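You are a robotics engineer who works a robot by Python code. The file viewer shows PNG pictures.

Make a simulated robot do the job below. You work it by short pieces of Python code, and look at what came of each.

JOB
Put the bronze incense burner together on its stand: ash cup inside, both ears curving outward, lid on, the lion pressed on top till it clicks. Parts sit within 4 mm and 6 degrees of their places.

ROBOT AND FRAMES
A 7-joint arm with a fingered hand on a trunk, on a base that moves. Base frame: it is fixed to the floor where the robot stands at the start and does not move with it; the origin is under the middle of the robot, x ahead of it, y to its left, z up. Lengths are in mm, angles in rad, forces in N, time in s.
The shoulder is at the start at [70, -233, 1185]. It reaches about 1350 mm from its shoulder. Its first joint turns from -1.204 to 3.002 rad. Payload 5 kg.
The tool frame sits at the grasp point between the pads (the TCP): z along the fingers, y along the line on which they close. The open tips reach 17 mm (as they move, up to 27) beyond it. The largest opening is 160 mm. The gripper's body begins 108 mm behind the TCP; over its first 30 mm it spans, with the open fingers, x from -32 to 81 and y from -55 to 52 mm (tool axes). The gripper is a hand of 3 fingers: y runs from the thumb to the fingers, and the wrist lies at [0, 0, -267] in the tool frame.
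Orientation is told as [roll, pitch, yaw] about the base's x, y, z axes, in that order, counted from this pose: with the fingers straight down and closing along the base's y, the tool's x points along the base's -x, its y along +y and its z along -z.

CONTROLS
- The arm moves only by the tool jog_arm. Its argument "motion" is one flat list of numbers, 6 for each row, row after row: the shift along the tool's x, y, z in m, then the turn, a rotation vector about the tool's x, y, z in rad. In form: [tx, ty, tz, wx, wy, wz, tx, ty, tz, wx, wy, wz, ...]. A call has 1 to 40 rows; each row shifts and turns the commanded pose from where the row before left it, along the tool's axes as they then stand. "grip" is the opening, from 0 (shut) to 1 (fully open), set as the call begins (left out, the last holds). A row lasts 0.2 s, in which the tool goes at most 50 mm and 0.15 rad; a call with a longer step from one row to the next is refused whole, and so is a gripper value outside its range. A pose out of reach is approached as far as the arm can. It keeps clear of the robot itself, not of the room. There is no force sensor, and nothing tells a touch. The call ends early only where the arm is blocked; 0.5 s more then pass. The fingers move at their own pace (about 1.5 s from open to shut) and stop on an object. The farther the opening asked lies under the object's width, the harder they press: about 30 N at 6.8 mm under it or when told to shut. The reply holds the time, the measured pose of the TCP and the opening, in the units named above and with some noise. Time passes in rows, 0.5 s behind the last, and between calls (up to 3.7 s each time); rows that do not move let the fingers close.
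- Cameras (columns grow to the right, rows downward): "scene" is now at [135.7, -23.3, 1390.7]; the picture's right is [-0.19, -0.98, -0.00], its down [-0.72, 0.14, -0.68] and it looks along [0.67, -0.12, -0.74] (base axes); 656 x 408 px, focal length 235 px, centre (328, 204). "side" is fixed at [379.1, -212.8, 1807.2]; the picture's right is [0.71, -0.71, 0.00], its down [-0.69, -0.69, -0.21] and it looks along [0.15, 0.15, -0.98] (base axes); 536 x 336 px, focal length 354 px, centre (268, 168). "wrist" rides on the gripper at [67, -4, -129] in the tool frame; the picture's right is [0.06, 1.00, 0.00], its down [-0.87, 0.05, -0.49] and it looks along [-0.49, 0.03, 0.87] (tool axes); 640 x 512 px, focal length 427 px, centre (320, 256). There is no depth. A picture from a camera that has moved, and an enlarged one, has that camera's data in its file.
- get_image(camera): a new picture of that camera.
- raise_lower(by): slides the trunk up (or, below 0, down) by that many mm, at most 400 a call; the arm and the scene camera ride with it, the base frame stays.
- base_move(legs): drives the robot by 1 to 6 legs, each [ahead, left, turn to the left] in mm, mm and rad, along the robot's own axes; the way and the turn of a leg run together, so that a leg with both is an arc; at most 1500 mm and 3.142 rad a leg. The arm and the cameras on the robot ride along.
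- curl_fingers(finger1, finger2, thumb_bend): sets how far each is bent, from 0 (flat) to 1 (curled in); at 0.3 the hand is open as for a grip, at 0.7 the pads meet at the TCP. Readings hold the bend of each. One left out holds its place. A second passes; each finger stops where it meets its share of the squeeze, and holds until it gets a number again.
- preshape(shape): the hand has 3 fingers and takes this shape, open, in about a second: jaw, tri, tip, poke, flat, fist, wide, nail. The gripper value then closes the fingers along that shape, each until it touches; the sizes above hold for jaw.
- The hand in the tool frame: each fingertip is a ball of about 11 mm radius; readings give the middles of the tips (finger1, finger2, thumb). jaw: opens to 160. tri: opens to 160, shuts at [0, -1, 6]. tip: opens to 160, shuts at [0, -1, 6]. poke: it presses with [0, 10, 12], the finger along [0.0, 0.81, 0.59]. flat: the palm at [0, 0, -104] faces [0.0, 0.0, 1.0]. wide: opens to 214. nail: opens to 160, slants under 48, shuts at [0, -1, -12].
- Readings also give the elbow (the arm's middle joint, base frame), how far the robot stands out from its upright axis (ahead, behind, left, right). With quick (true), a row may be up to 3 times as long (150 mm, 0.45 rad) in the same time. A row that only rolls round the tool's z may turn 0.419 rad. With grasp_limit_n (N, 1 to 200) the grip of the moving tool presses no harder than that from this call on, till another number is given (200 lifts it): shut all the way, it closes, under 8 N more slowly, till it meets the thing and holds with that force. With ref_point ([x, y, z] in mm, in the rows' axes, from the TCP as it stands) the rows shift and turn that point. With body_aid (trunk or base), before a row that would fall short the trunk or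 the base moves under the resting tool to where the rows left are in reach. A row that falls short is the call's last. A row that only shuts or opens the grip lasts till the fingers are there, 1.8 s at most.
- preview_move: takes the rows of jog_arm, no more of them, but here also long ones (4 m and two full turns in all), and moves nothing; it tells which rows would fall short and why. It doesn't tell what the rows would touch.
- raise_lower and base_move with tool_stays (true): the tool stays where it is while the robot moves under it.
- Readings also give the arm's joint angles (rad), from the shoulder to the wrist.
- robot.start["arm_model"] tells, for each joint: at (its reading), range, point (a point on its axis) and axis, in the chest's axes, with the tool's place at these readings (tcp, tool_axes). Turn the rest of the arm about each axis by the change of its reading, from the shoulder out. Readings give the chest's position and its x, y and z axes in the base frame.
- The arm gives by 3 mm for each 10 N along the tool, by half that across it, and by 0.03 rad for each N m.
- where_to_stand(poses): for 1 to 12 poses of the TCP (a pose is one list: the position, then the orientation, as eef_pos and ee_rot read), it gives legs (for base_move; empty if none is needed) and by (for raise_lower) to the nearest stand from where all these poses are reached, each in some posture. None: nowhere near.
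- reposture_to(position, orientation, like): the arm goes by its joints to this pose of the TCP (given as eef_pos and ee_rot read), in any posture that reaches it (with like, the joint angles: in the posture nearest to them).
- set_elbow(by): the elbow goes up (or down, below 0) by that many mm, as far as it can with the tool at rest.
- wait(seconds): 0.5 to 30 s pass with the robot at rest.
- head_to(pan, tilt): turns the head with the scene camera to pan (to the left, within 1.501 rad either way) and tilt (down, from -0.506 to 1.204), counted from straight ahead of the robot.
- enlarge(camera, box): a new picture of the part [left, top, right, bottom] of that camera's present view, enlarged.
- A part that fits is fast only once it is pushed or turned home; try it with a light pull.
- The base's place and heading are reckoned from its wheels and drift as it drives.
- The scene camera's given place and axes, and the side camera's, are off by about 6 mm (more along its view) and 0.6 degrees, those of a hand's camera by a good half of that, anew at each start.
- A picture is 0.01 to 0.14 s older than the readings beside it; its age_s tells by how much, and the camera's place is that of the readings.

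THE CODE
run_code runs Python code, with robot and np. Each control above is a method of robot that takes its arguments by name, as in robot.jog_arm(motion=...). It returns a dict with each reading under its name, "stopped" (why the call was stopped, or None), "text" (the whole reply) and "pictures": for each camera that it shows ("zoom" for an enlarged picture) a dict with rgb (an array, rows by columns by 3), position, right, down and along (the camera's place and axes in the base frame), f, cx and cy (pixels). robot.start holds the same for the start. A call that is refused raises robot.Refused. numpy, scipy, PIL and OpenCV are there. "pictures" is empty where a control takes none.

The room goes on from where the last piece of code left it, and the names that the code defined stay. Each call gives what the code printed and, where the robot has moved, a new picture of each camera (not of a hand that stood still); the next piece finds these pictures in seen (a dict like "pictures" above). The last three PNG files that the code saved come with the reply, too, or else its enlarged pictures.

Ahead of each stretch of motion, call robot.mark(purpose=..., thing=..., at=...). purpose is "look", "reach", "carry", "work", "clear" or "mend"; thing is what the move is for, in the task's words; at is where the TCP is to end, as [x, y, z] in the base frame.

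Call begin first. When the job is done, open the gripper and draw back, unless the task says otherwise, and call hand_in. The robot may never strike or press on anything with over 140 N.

Request:
begin()

```text
The code runs in /workdir/runs/start0.
clock: 0.0
eef_pos: [593.1, -540.1, 1066.7]
ee_rot: [0.0, 0.0, 0.0]
gripper_width: 160.0
shape: jaw
bend: [0.3, 0.3, 0.3]
fingertips: [[14.9, 90.3, 7.4], [-15.3, 90.7, 6.6], [-0.3, -91.8, 5.2]]
joint angles: [-0.223, 2.229, 0.244, 2.018, -1.234, 0.548, 0.702]
elbow: [182.6, -672.9, 1515.6]
trunk travel left (down, up): [-575.0, 365.0]
robot x, y, heading: [-0.7, 3.2, -0.005]
stands out: [655.0, 280.0, 280.0, 782.0]
chest position: [2.4, -6.9, 1184.5]
chest axes: [[1.0, 0.0, -0.0027], [0.0, 1.0, 0.0054], [0.0027, -0.0054, 1.0]]
head pan, tilt: [-0.19, 0.824]
at 0 s; pictures: scene, wrist, side
```

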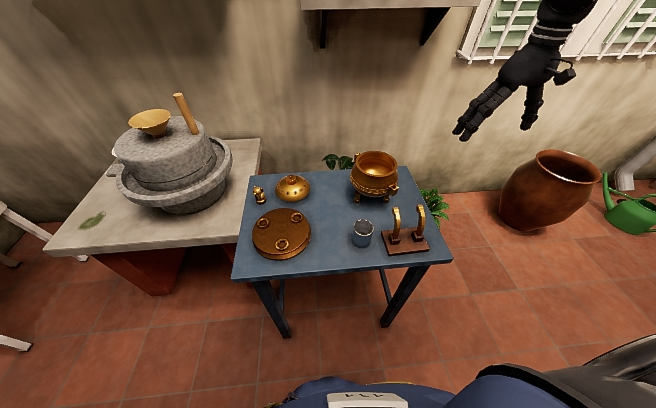

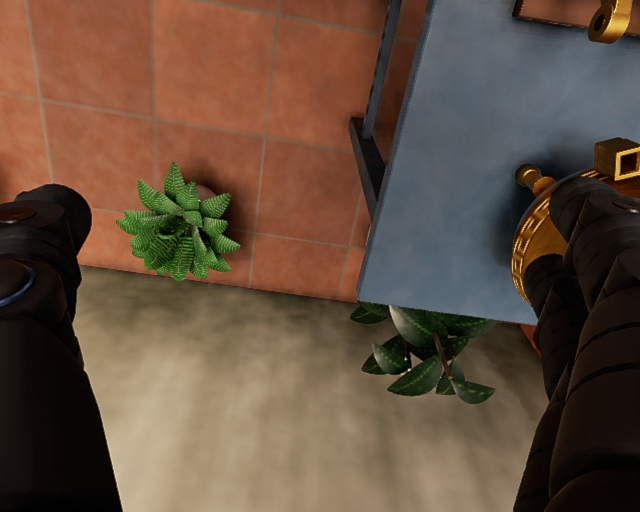

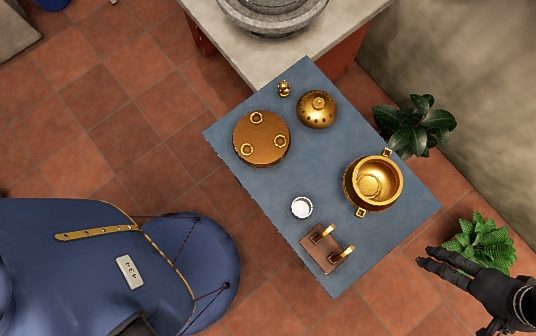

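```python
from PIL import Image
import cv2, json
print(robot.start.keys())
print(robot.start['arm_model'])
for c,p in robot.start['pictures'].items():
    print(c,{k:v for k,v in p.items() if k!='rgb'})
z1=robot.enlarge(camera='scene',box=[230,140,460,290])
z2=robot.enlarge(camera='side',box=[200,50,450,300])
```

```text
dict_keys(['stopped', 'text', 'clock', 'eef_pos', 'ee_rot', 'gripper_width', 'shape', 'bend', 'fingertips', 'joint angles', 'elbow', 'trunk travel left (down, up)', 'robot x, y, heading', 'stands out', 'chest position', 'chest axes', 'head pan, tilt', 'pictures', 'arm_model'])
{'at': [-0.22323, 2.22791, 0.24435, 2.0183, -1.23377, 0.54786, 0.70162], 'range': [[-1.15192, 2.96706], [-0.40143, 2.56563], [-2.56563, 2.56563], [0.03491, 2.51327], [-1.46608, 1.46608], [-2.00713, 2.00713], [-3.00197, 3.00197]], 'point': [[66.8, -138.9, 1.5], [66.8, -226.8, 1.9], [89.3, -359.7, 103.1], [179.1, -664.1, 338.1], [553.3, -487.3, 237.9], [585.4, -525.6, 157.9], [585.6, -526.2, 103.0]], 'axis': [[0.0, -1.0, 0.0054], [-0.9758, 0.0012, 0.2188], [0.1336, -0.7885, 0.6003], [-0.0679, 0.597, 0.7994], [0.5483, -0.647, 0.5299], [0.7641, 0.645, -0.003], [0.0045, -0.01, -0.9999]], 'slides': [False, False, False, False, False, False, False], 'tcp': [586.6, -528.3, -108.8], 'tool_axes': [[-1.0, 0.0005, -0.0045], [0.0005, 0.9999, -0.01], [0.0045, -0.01, -0.9999]]}
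scene {'position': array([ 135.7,  -23.3, 1390.7]), 'right': array([-0.1894, -0.9819, -0.0048]), 'down': array([-0.7223,  0.1426, -0.6767]), 'along': array([ 0.6651, -0.1247, -0.7363]), 'f': 235.3, 'cx': 328.0, 'cy': 204.0, 'age_s': 0.046}
wrist {'position': array([ 525.8, -542.9, 1194.2]), 'right': array([-6.200e-02,  9.981e-01,  7.000e-04]), 'down': array([0.8701, 0.0537, 0.49  ]), 'along': array([ 0.4891,  0.0311, -0.8717]), 'f': 427.2, 'cx': 320.0, 'cy': 256.0, 'age_s': 0.053}
side {'position': array([ 379.1, -212.8, 1807.2]), 'right': array([ 0.7053, -0.7089,  0.    ]), 'down': array([-0.6923, -0.6888, -0.215 ]), 'along': array([ 0.1524,  0.1517, -0.9766]), 'f': 354.2, 'cx': 268.0, 'cy': 168.0, 'age_s': 0.101}
at 0 s; pictures: 002_zoom.png, 003_zoom.png
```

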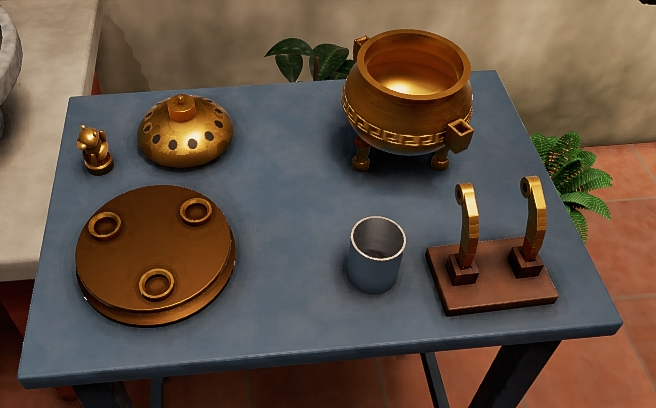

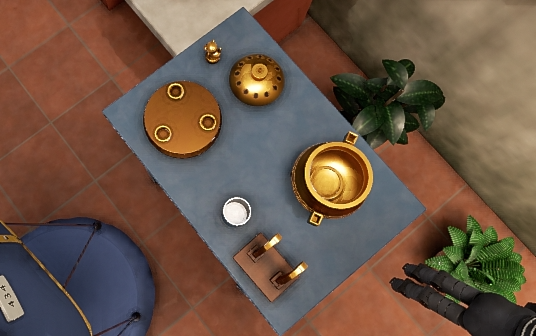

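```python
Z={}
def zoom(name,cam,box,up=1):
    r=robot.enlarge(camera=cam,box=box)
    p=r['pictures']['zoom']; Z[name]=p
    im=Image.fromarray(p['rgb'])
    if up!=1: im=im.resize((int(im.width*up),int(im.height*up)),Image.LANCZOS)
    im.save(name+'.png')
    print(name,p['rgb'].shape,{k:v for k,v in p.items() if k!='rgb'})
    return p
zoom('sc_body','scene',[330,143,430,205],2)
zoom('sc_ears','scene',[340,195,440,257],2)
zoom('sc_lid','scene',[240,160,330,216],2)
```

```text
sc_body (408, 656, 3) {'position': array([ 135.7,  -23.3, 1390.7]), 'right': array([-0.1894, -0.9819, -0.0048]), 'down': array([-0.7223,  0.1426, -0.6767]), 'along': array([ 0.6651, -0.1247, -0.7363]), 'f': 1543.6, 'cx': -13.1, 'cy': 400.8, 'age_s': 0.046}
sc_ears (408, 656, 3) {'position': array([ 135.7,  -23.3, 1390.7]), 'right': array([-0.1894, -0.9819, -0.0048]), 'down': array([-0.7223,  0.1426, -0.6767]), 'along': array([ 0.6651, -0.1247, -0.7363]), 'f': 1543.6, 'cx': -78.7, 'cy': 59.7, 'age_s': 0.046}
sc_lid (408, 656, 3) {'position': array([ 135.7,  -23.3, 1390.7]), 'right': array([-0.1894, -0.9819, -0.0048]), 'down': array([-0.7223,  0.1426, -0.6767]), 'along': array([ 0.6651, -0.1247, -0.7363]), 'f': 1714.3, 'cx': 641.3, 'cy': 320.6, 'age_s': 0.046}
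at 0 s; pictures: sc_body.png, sc_ears.png, sc_lid.png
```

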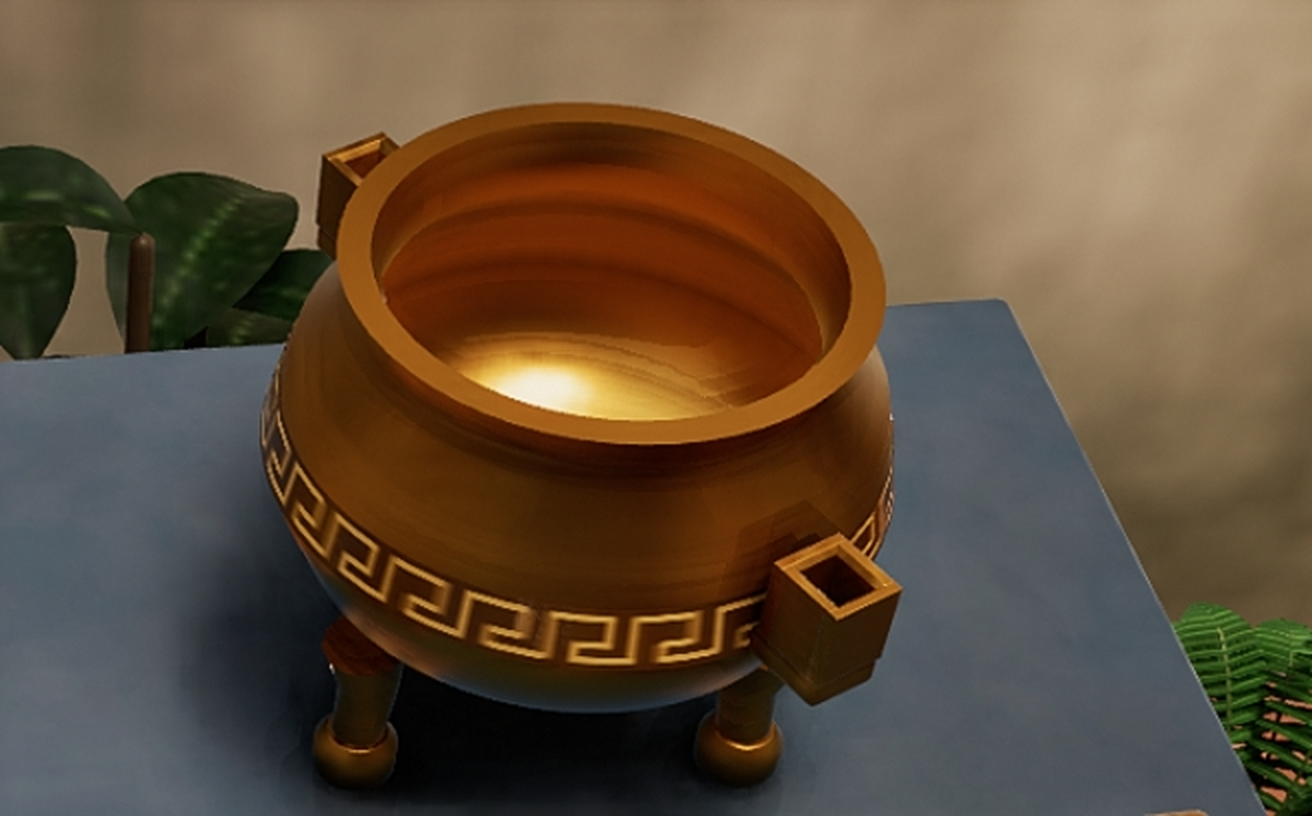

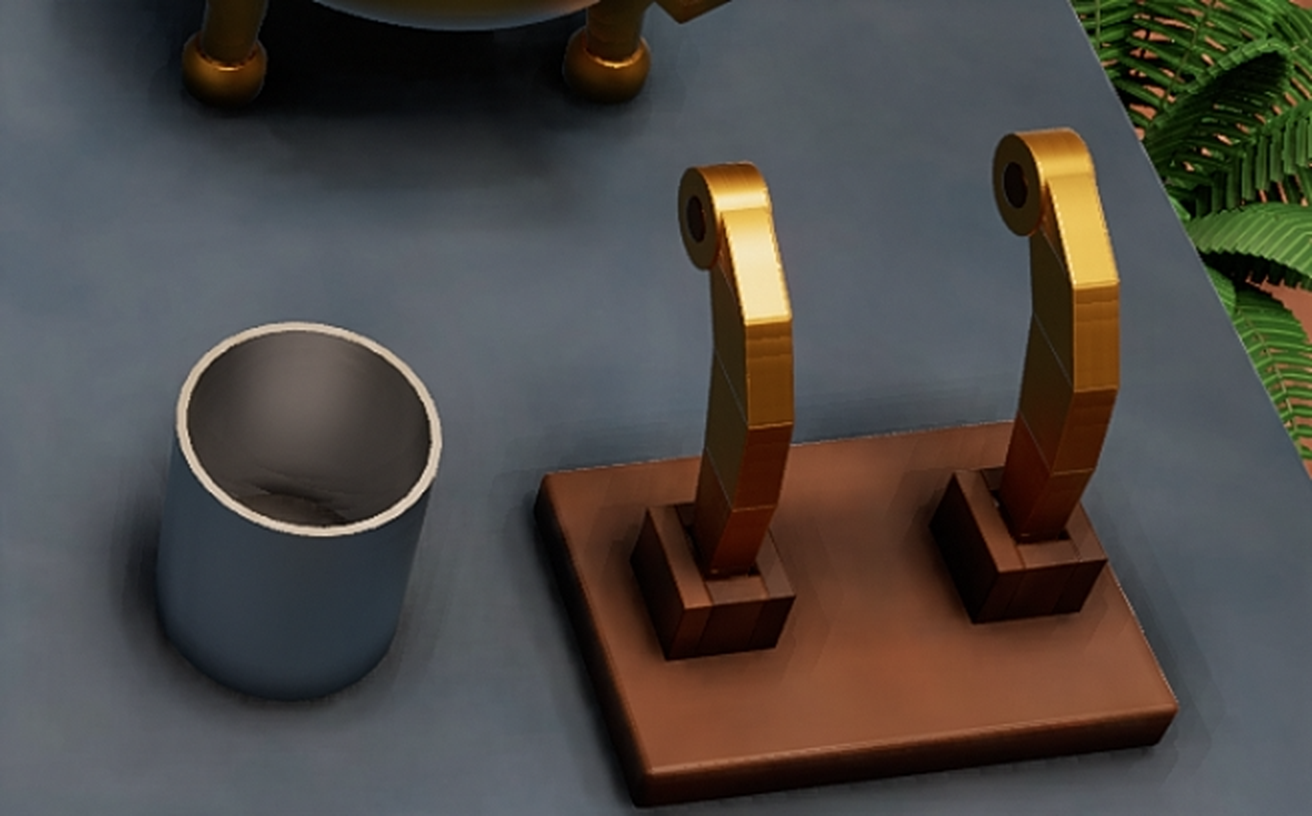

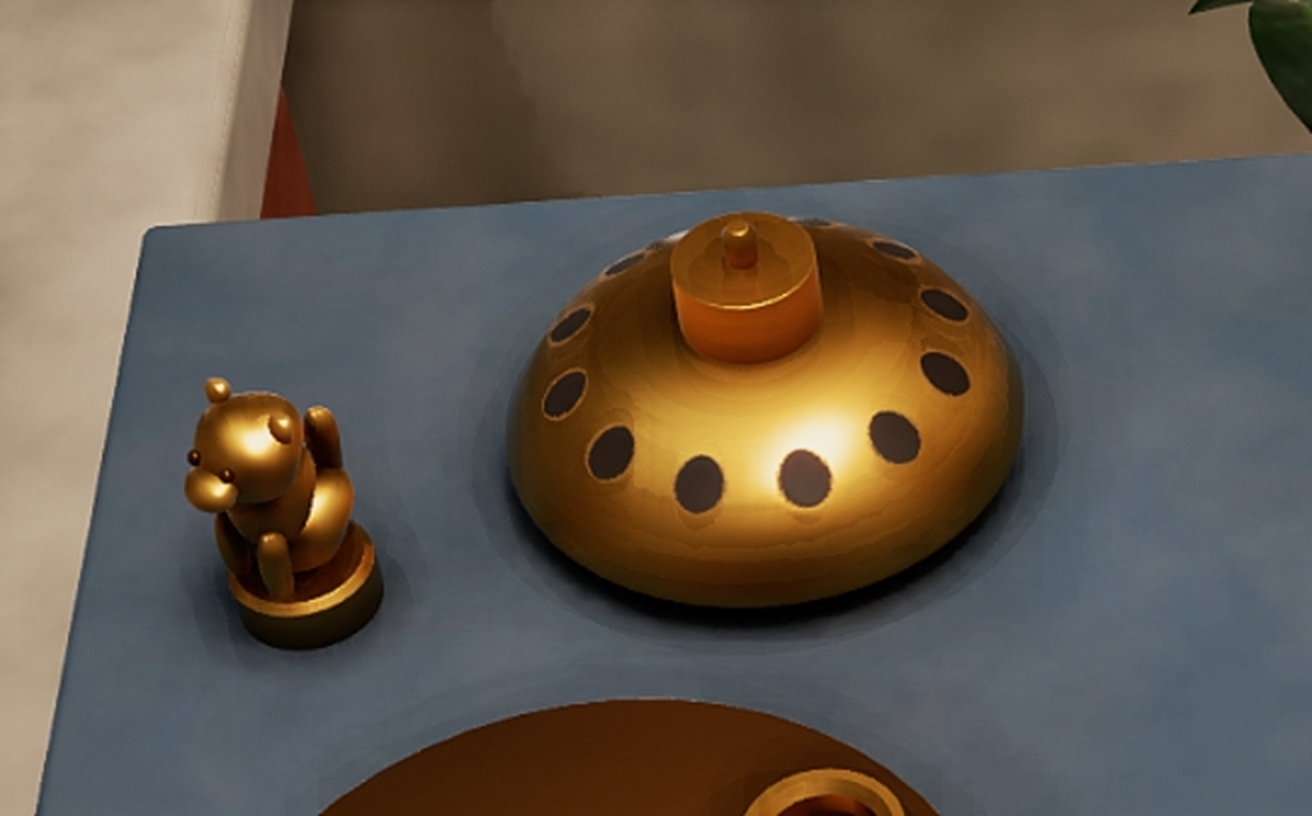

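```python
zoom('sd_body','side',[315,143,435,218],2)
zoom('sd_ears','side',[270,190,405,275],2)
zoom('sd_lid','side',[260,72,355,132],2)
```

```text
sd_body (336, 536, 3) {'position': array([ 379.1, -212.8, 1807.2]), 'right': array([ 0.7053, -0.7089,  0.    ]), 'down': array([-0.6923, -0.6888, -0.215 ]), 'along': array([ 0.1524,  0.1517, -0.9766]), 'f': 1582.0, 'cx': -209.9, 'cy': 112.2, 'age_s': 0.101}
sd_ears (336, 536, 3) {'position': array([ 379.1, -212.8, 1807.2]), 'right': array([ 0.7053, -0.7089,  0.    ]), 'down': array([-0.6923, -0.6888, -0.215 ]), 'along': array([ 0.1524,  0.1517, -0.9766]), 'f': 1400.0, 'cx': -6.7, 'cy': -87.0, 'age_s': 0.101}
sd_lid (336, 536, 3) {'position': array([ 379.1, -212.8, 1807.2]), 'right': array([ 0.7053, -0.7089,  0.    ]), 'down': array([-0.6923, -0.6888, -0.215 ]), 'along': array([ 0.1524,  0.1517, -0.9766]), 'f': 1983.4, 'cx': 46.8, 'cy': 537.6, 'age_s': 0.101}
at 0 s; pictures: sd_body.png, sd_ears.png, sd_lid.png
```

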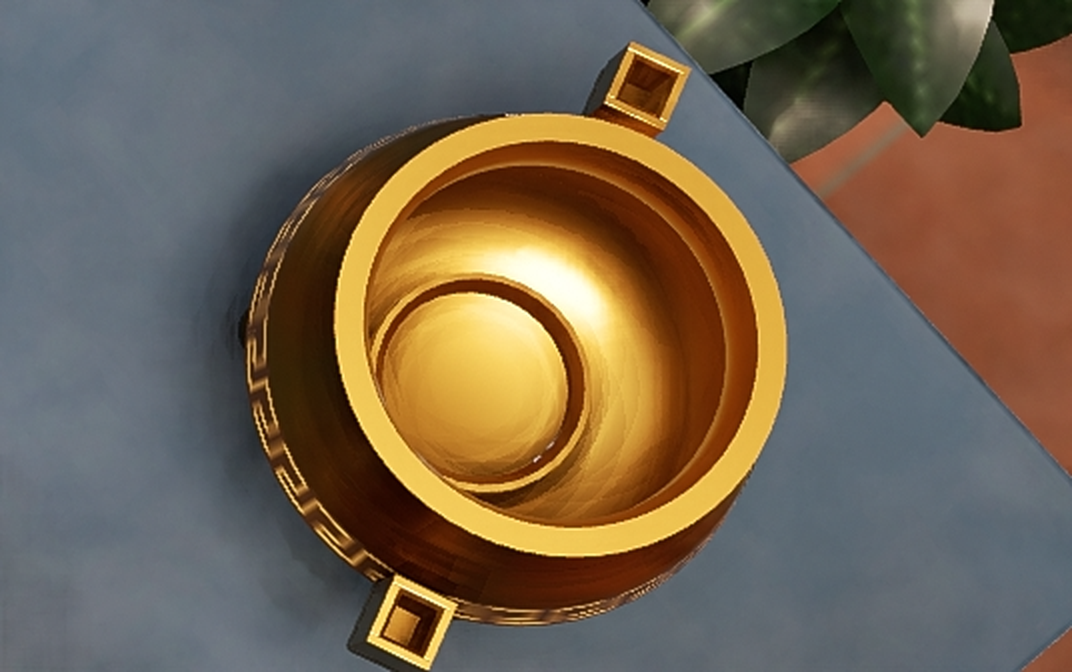

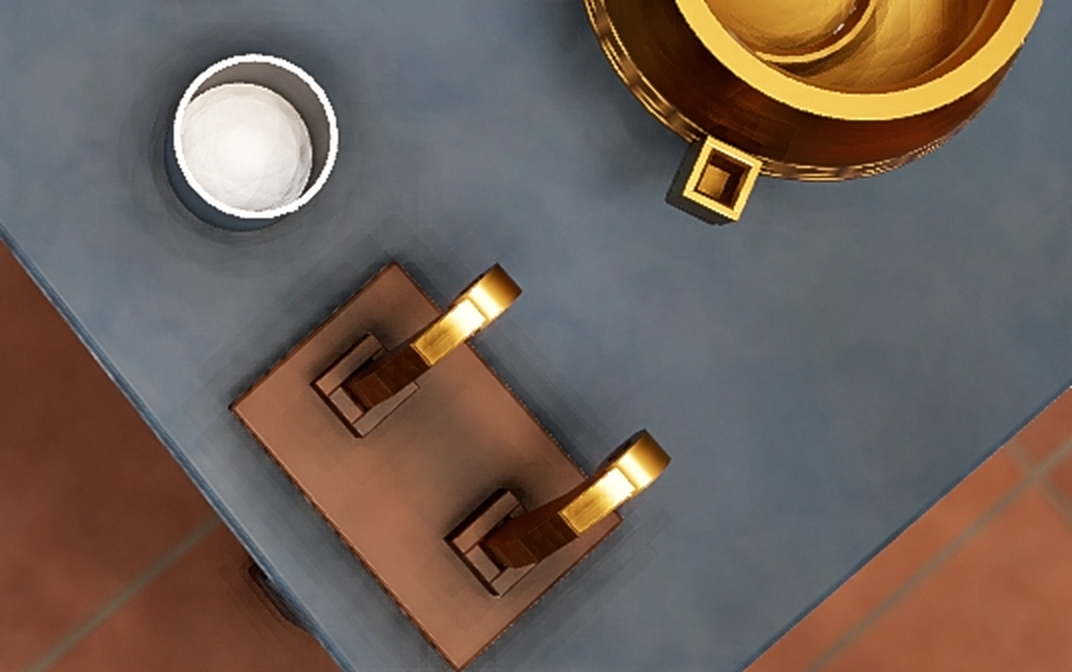

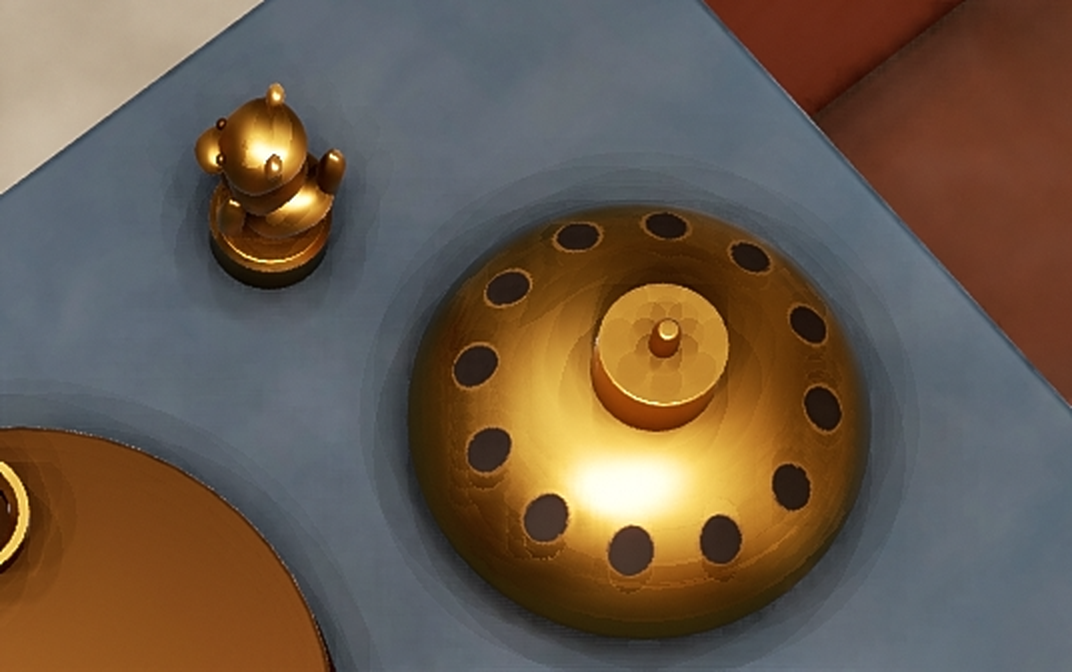

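```python
zoom('sd_stand','side',[210,105,315,171],2)
zoom('sc_stand','scene',[235,203,330,263],2)
zoom('wr0','wrist',[480,0,640,320],2)
```

```text
sd_stand (336, 536, 3) {'position': array([ 379.1, -212.8, 1807.2]), 'right': array([ 0.7053, -0.7089,  0.    ]), 'down': array([-0.6923, -0.6888, -0.215 ]), 'along': array([ 0.1524,  0.1517, -0.9766]), 'f': 1803.1, 'cx': 296.0, 'cy': 320.7, 'age_s': 0.101}
sc_stand (408, 656, 3) {'position': array([ 135.7,  -23.3, 1390.7]), 'right': array([-0.1894, -0.9819, -0.0048]), 'down': array([-0.7223,  0.1426, -0.6767]), 'along': array([ 0.6651, -0.1247, -0.7363]), 'f': 1600.0, 'cx': 637.4, 'cy': 6.8, 'age_s': 0.046}
wr0 (512, 640, 3) {'position': array([ 525.8, -542.9, 1194.2]), 'right': array([-6.200e-02,  9.981e-01,  7.000e-04]), 'down': array([0.8701, 0.0537, 0.49  ]), 'along': array([ 0.4891,  0.0311, -0.8717]), 'f': 683.6, 'cx': 128.0, 'cy': 409.6, 'age_s': 0.053}
at 0 s; pictures: sd_stand.png, sc_stand.png, wr0.png
```

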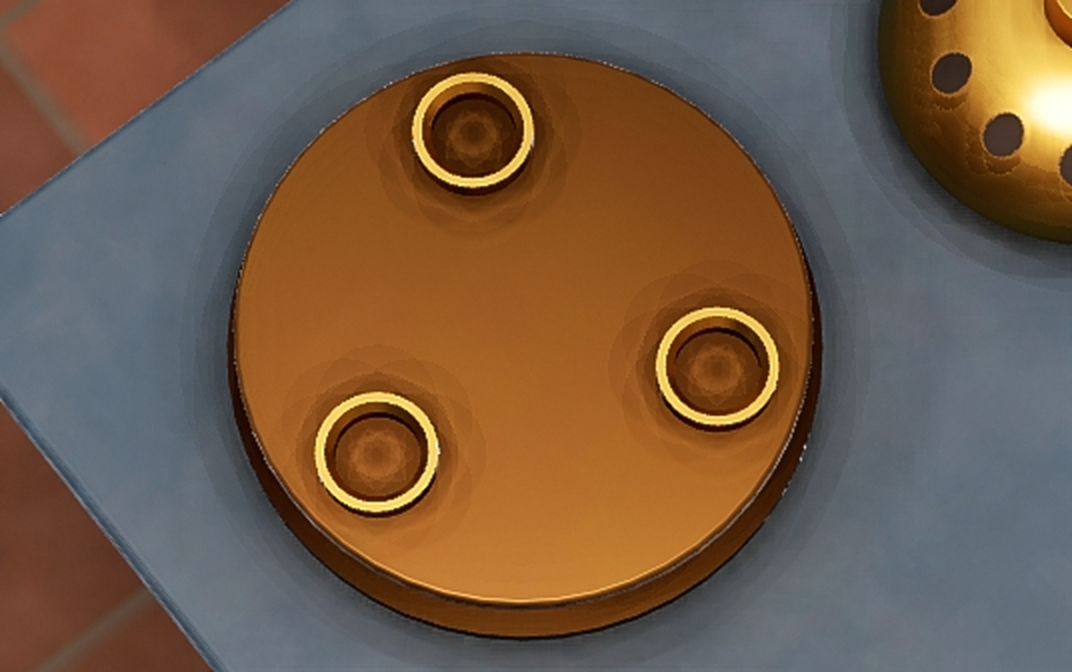

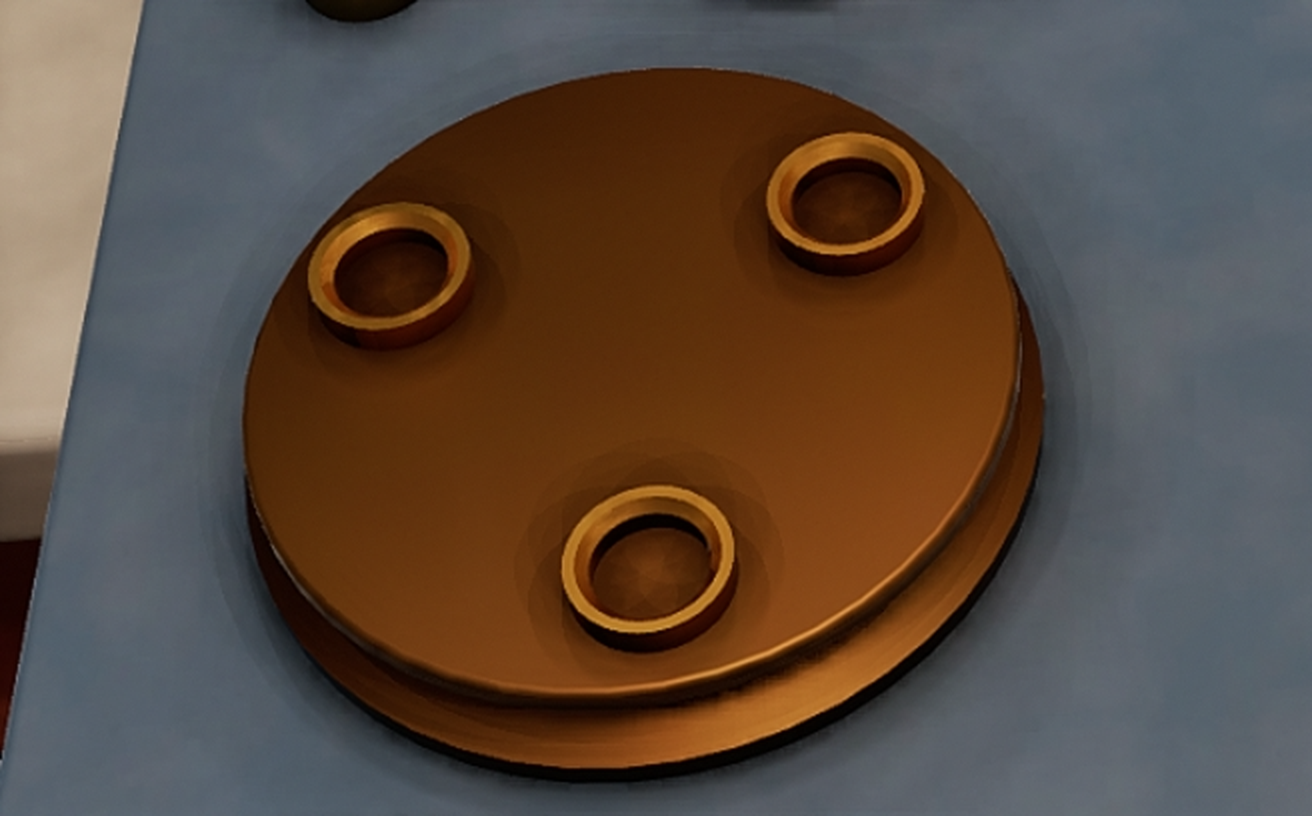

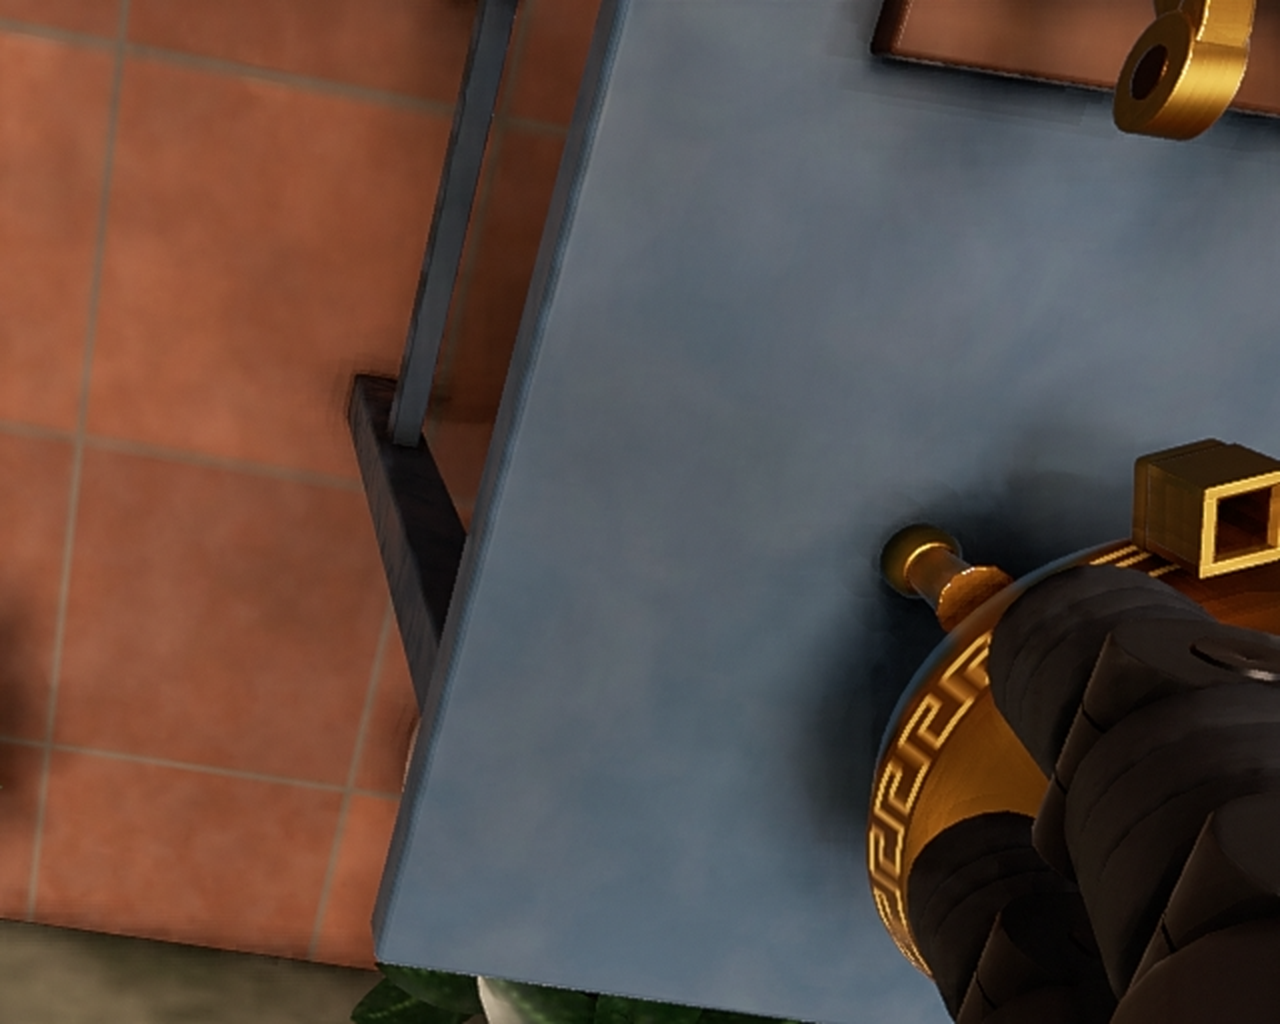

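```python
np.set_printoptions(precision=2,suppress=True,linewidth=160)
from scipy.spatial.transform import Rotation as Rot
from scipy.optimize import least_squares
def ray(p,u,v,s=1):
    u=u/s;v=v/s
    d=p['along']+p['right']*(u-p['cx'])/p['f']+p['down']*(v-p['cy'])/p['f']
    return np.array(p['position'],float),d/np.linalg.norm(d)
def proj(p,X,s=1):
    d=np.asarray(X,float)-p['position']
    z=d@p['along']
    return np.stack([p['cx']+p['f']*(d@p['right'])/z,p['cy']+p['f']*(d@p['down'])/z],-1)*s
def tri(rays):
    A=np.zeros((3,3));b=np.zeros(3)
    for o,d in rays:
        M=np.eye(3)-np.outer(d,d);A+=M;b+=M@o
    X=np.linalg.solve(A,b)
    return X,[np.linalg.norm(np.cross(X-o,d)) for o,d in rays]
def onz(p,u,v,z,s=1):
    o,d=ray(p,u,v,s);return o+d*(z-o[2])/d[2]
Z['sc_all']=z1['pictures']['zoom'];Z['sd_all']=z2['pictures']['zoom']
C={
'ringA':[('sc_stand',390,266),('sd_stand',473,129)],
'ringB':[('sc_stand',846,193),('sd_stand',717,366)],
'ringC':[('sc_stand',648,560),('sd_stand',377,452)],
'peg':[('sc_lid',738,229),('sd_lid',668,329)],
'knob':[('sc_lid',744,260),('sd_lid',662,344)],
'lionear1':[('sc_lid',217,388),('sd_lid',276,94)],
'lionear2':[('sc_lid',281,428),('sd_lid',274,165)],
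'lioneye1':[('sc_lid',194,457),('sd_lid',221,124)],
'lioneye2':[('sc_lid',227,475),('sd_lid',221,160)],
'liontail':[('sc_lid',318,415),('sd_lid',337,157)],
'cup':[('sc_ears',309,428),('sd_ears',256,136)],
's1a':[('sc_body',774,563),('sd_body',396,574)],
's1b':[('sc_body',840,533),('sd_body',457,602),('wr0',1199,577)],
's1c':[('sc_body',902,589),('sd_body',429,669),('wr0',1205,490)],
's1d':[('sc_body',838,621),('sd_body',367,640)],
's2a':[('sc_body',322,155),('sd_body',632,42)],
's2b':[('sc_body',384,132),('sd_body',691,69)],
'footR':[('sc_body',738,749),('wr0',921,561)],
'tabFR':[('sc_body',1001,299),('wr0',380,962)],
'rackNL':[('sc_ears',645,775),('sd_ears',233,407)],
'rackFL':[('sc_ears',545,476),('sd_ears',393,263)],
'rackNR':[('sc_ears',1176,706),('sd_ears',458,668)],
'blk1NL':[('sc_ears',685,609),('sd_ears',312,384)],
'blk1NR':[('sc_ears',795,596),('sd_ears',360,436)],
'blk1FL':[('sc_ears',648,509),('sd_ears',370,333)],
'blk2NL':[('sc_ears',997,571),('sd_ears',447,539)],
'blk2NR':[('sc_ears',1106,558),('sd_ears',496,594)],
'blk2FL':[('sc_ears',955,473),('sd_ears',506,489)],
'e1k3L':[('sc_ears',746,322),('sd_ears',412,346)],
'e1k3R':[('sc_ears',791,318),('sd_ears',431,367)],
'e2k3L':[('sc_ears',1073,286),('sd_ears',560,514)],
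'e2k3R':[('sc_ears',1118,282),('sd_ears',580,536)],
}
for k,v in C.items():
    X,e=tri([ray(Z[n],u,w,2) for n,u,w in v]);print(k,X,np.round(e,1))
```

```text
ringA [621.57  84.96 806.64] [8.8 8.8]
ringB [619.91 -19.03 810.38] [7.3 7.3]
ringC [533.81  33.81 801.41] [6.8 6.8]
peg [774.75 -20.88 851.91] [9.7 9.7]
knob [774.5  -20.98 842.37] [9.5 9.5]
lionear1 [753.7  101.5  841.77] [11.2 11.2]
lionear2 [739.69  87.84 839.58] [10.6 10.6]
lioneye1 [740.31 108.39 833.56] [11.1 11.1]
lioneye2 [733.06 101.04 833.32] [11. 11.]
liontail [758.94  82.25 824.59] [10.9 10.9]
cup [ 519.57 -202.96  840.65] [3.3 3.3]
s1a [ 615.39 -306.67  898.98] [4.1 4.1]
s1b [ 618.76 -324.23  900.91] [4.9 3.3 3.4]
s1c [ 598.91 -331.2   900.84] [4.5 3.3 2.9]
s1d [ 595.37 -313.99  898.1 ] [3.5 3.5]
s2a [ 783.03 -247.36  902.73] [7.7 7.7]
s2b [ 788.46 -265.47  903.86] [7.4 7.4]
footR [ 651.85 -329.29  791.87] [3.3 3.3]
tabFR [ 816.15 -477.35  789.59] [6.2 6.2]
rackNL [ 451.18 -264.58  787.  ] [2.2 2.2]
rackFL [ 528.26 -268.95  793.31] [3.3 3.3]
rackNR [ 440.9  -381.77  796.27] [1. 1.]
blk1NL [ 474.25 -277.16  815.05] [2.2 2.2]
blk1NR [ 472.77 -301.52  815.66] [1.6 1.6]
blk1FL [ 501.38 -279.29  814.66] [2.5 2.5]
blk2NL [ 468.29 -346.    819.3 ] [1.5 1.5]
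blk2NR [ 466.44 -370.28  820.35] [1.2 1.2]
blk2FL [ 495.03 -348.81  818.88] [1.9 1.9]
e1k3L [ 499.79 -287.14  882.17] [2.5 2.5]
e1k3R [ 498.98 -296.37  882.46] [2.1 2.1]
e2k3L [ 494.02 -356.99  884.7 ] [2.1 2.1]
e2k3R [ 493.23 -366.36  884.96] [1.8 1.8]
at 0 s; pictures: none, as the robot has not moved
```

```python
zoom('sc_hand','scene',[440,70,560,145],2)
zoom('sd_hand','side',[400,235,536,321],2)
st=robot.start
def pose(r):
    # returns position, rotation matrix (tool axes as columns)
    R0=np.diag([-1.,1,-1])
    return np.array(r['eef_pos'],float),Rot.from_euler('xyz',r['ee_rot']).as_matrix()@R0
p0,R0_=pose(st)
print(st['eef_pos'],st['ee_rot'])
tips=[p0+R0_@np.array(t) for t in st['fingertips']]
for n in ['sc_hand','sd_hand']:
    print(n,proj(Z[n],np.array(tips),2))
print(proj(st['pictures']['wrist'],np.array(tips)))
Image.fromarray(st['pictures']['wrist']['rgb']).resize((1280,1024),Image.LANCZOS).point(lambda v:int(255*(v/255)**0.6)).save('w.png')
```

```text
sc_hand (408, 656, 3) {'position': array([ 135.7,  -23.3, 1390.7]), 'right': array([-0.19, -0.98, -0.  ]), 'down': array([-0.72,  0.14, -0.68]), 'along': array([ 0.67, -0.12, -0.74]), 'f': 1280.0, 'cx': -607.7, 'cy': 729.0, 'age_s': 0.046}
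sd_hand (336, 536, 3) {'position': array([ 379.1, -212.8, 1807.2]), 'right': array([ 0.71, -0.71,  0.  ]), 'down': array([-0.69, -0.69, -0.21]), 'along': array([ 0.15,  0.15, -0.98]), 'f': 1383.8, 'cx': -511.1, 'cy': -261.8, 'age_s': 0.101}
[593.1, -540.1, 1066.7] [0.0, 0.0, 0.0]
sc_hand [[241.23 782.06]
 [169.23 710.15]
 [891.46 657.92]]
sd_hand [[155.55 187.43]
 [229.1  102.53]
 [756.82 669.6 ]]
[[581.9  210.66]
 [554.95 285.82]
 [ 47.49 223.86]]
at 0 s; pictures: sc_hand.png, sd_hand.png, w.png
```

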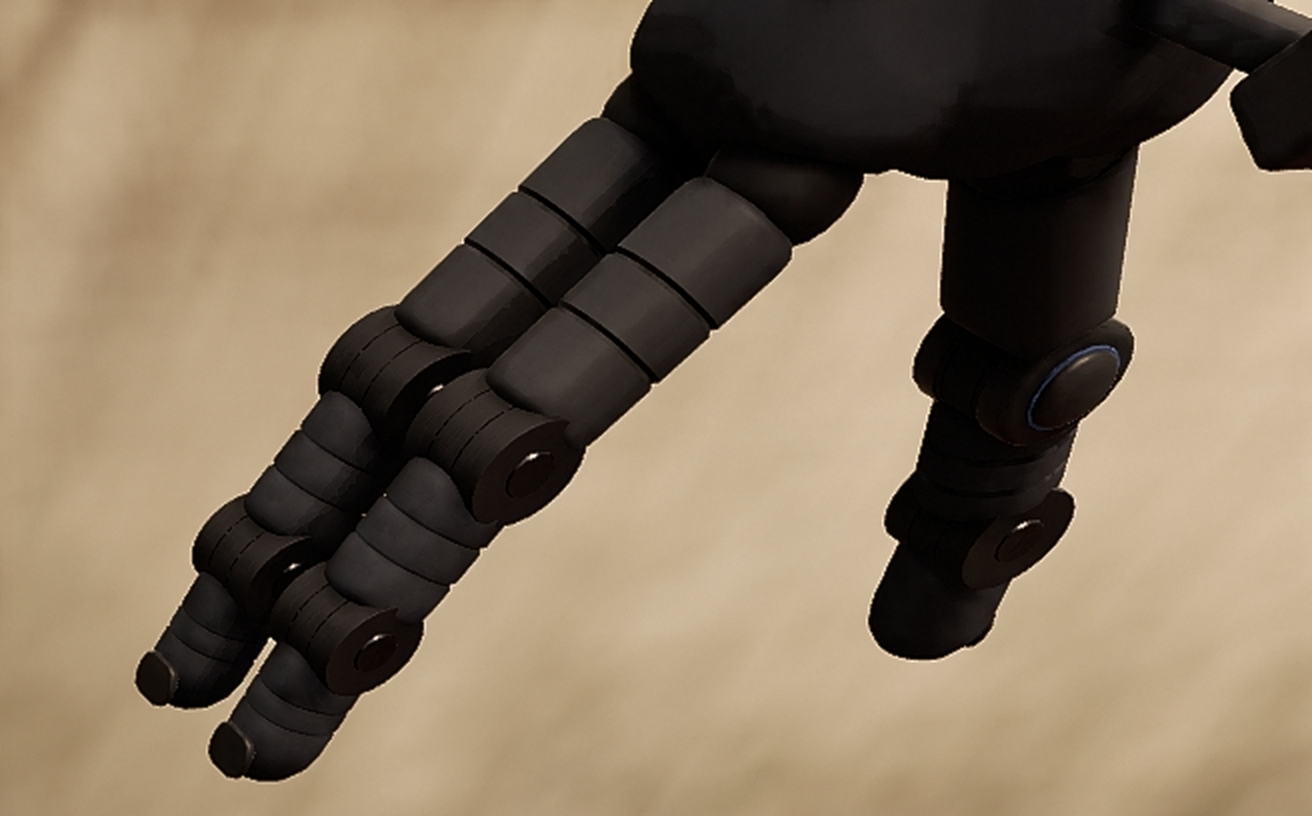

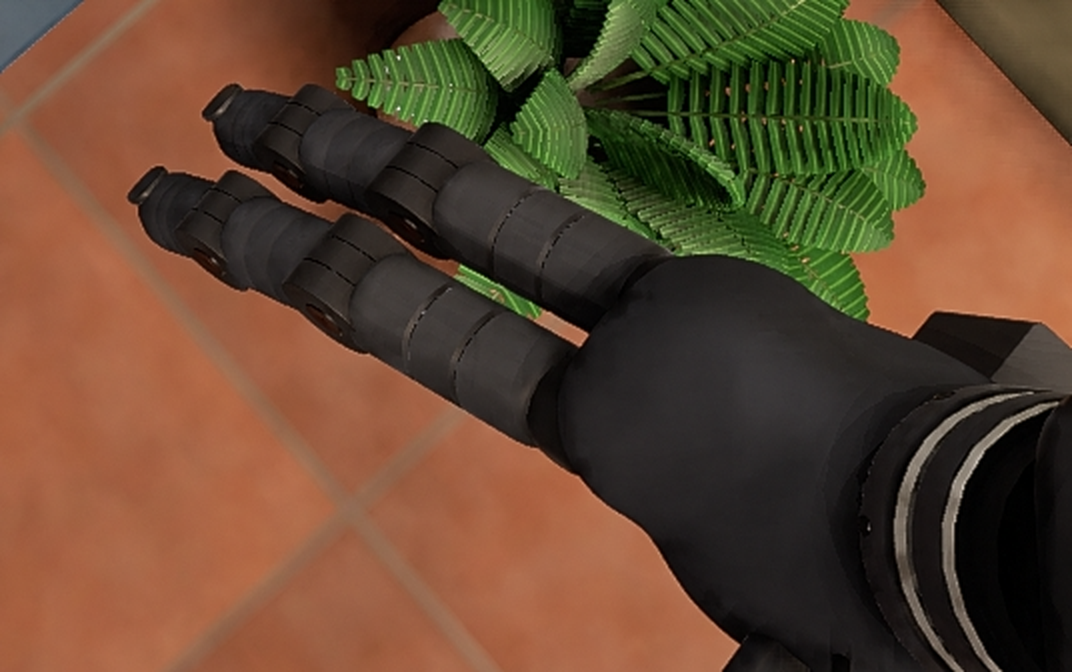

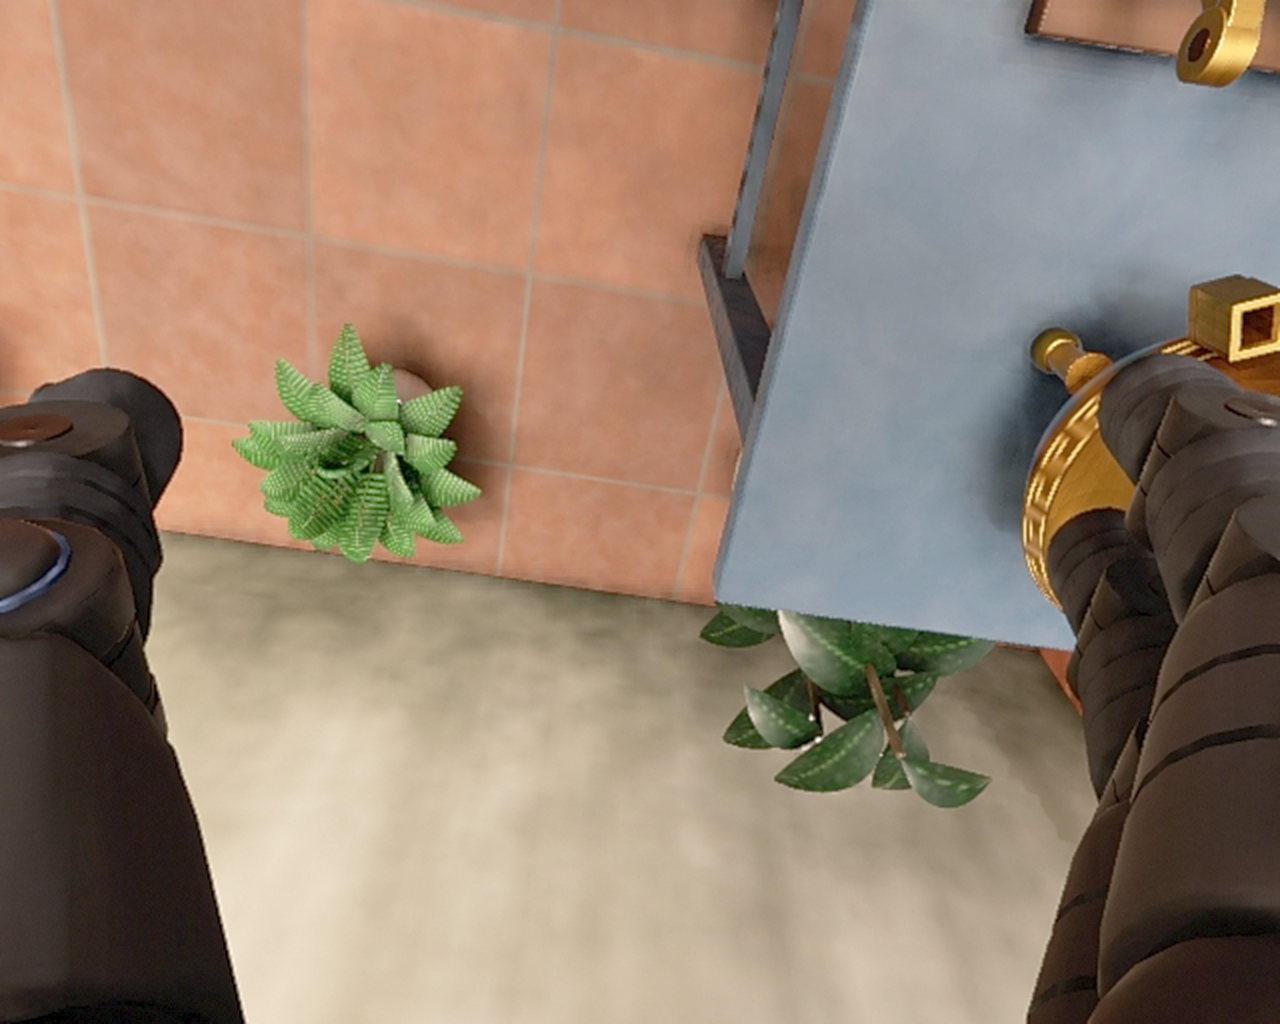

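```python
def gam(name,p,up=2,g=0.7):
    im=Image.fromarray(p['rgb']).resize((p['rgb'].shape[1]*up,p['rgb'].shape[0]*up),Image.LANCZOS)
    a=np.asarray(im).astype(float)/255
    Image.fromarray((255*a**g).astype(np.uint8)).save(name+'.png')
Z['sc0']=st['pictures']['scene'];Z['sd0']=st['pictures']['side'];Z['w0']=st['pictures']['wrist']
gam('a',Z['sc_all']);gam('b',Z['sd_all']);gam('c',Z['sd0'],3)
```

```text
at 0 s; pictures: a.png, b.png, c.png
```

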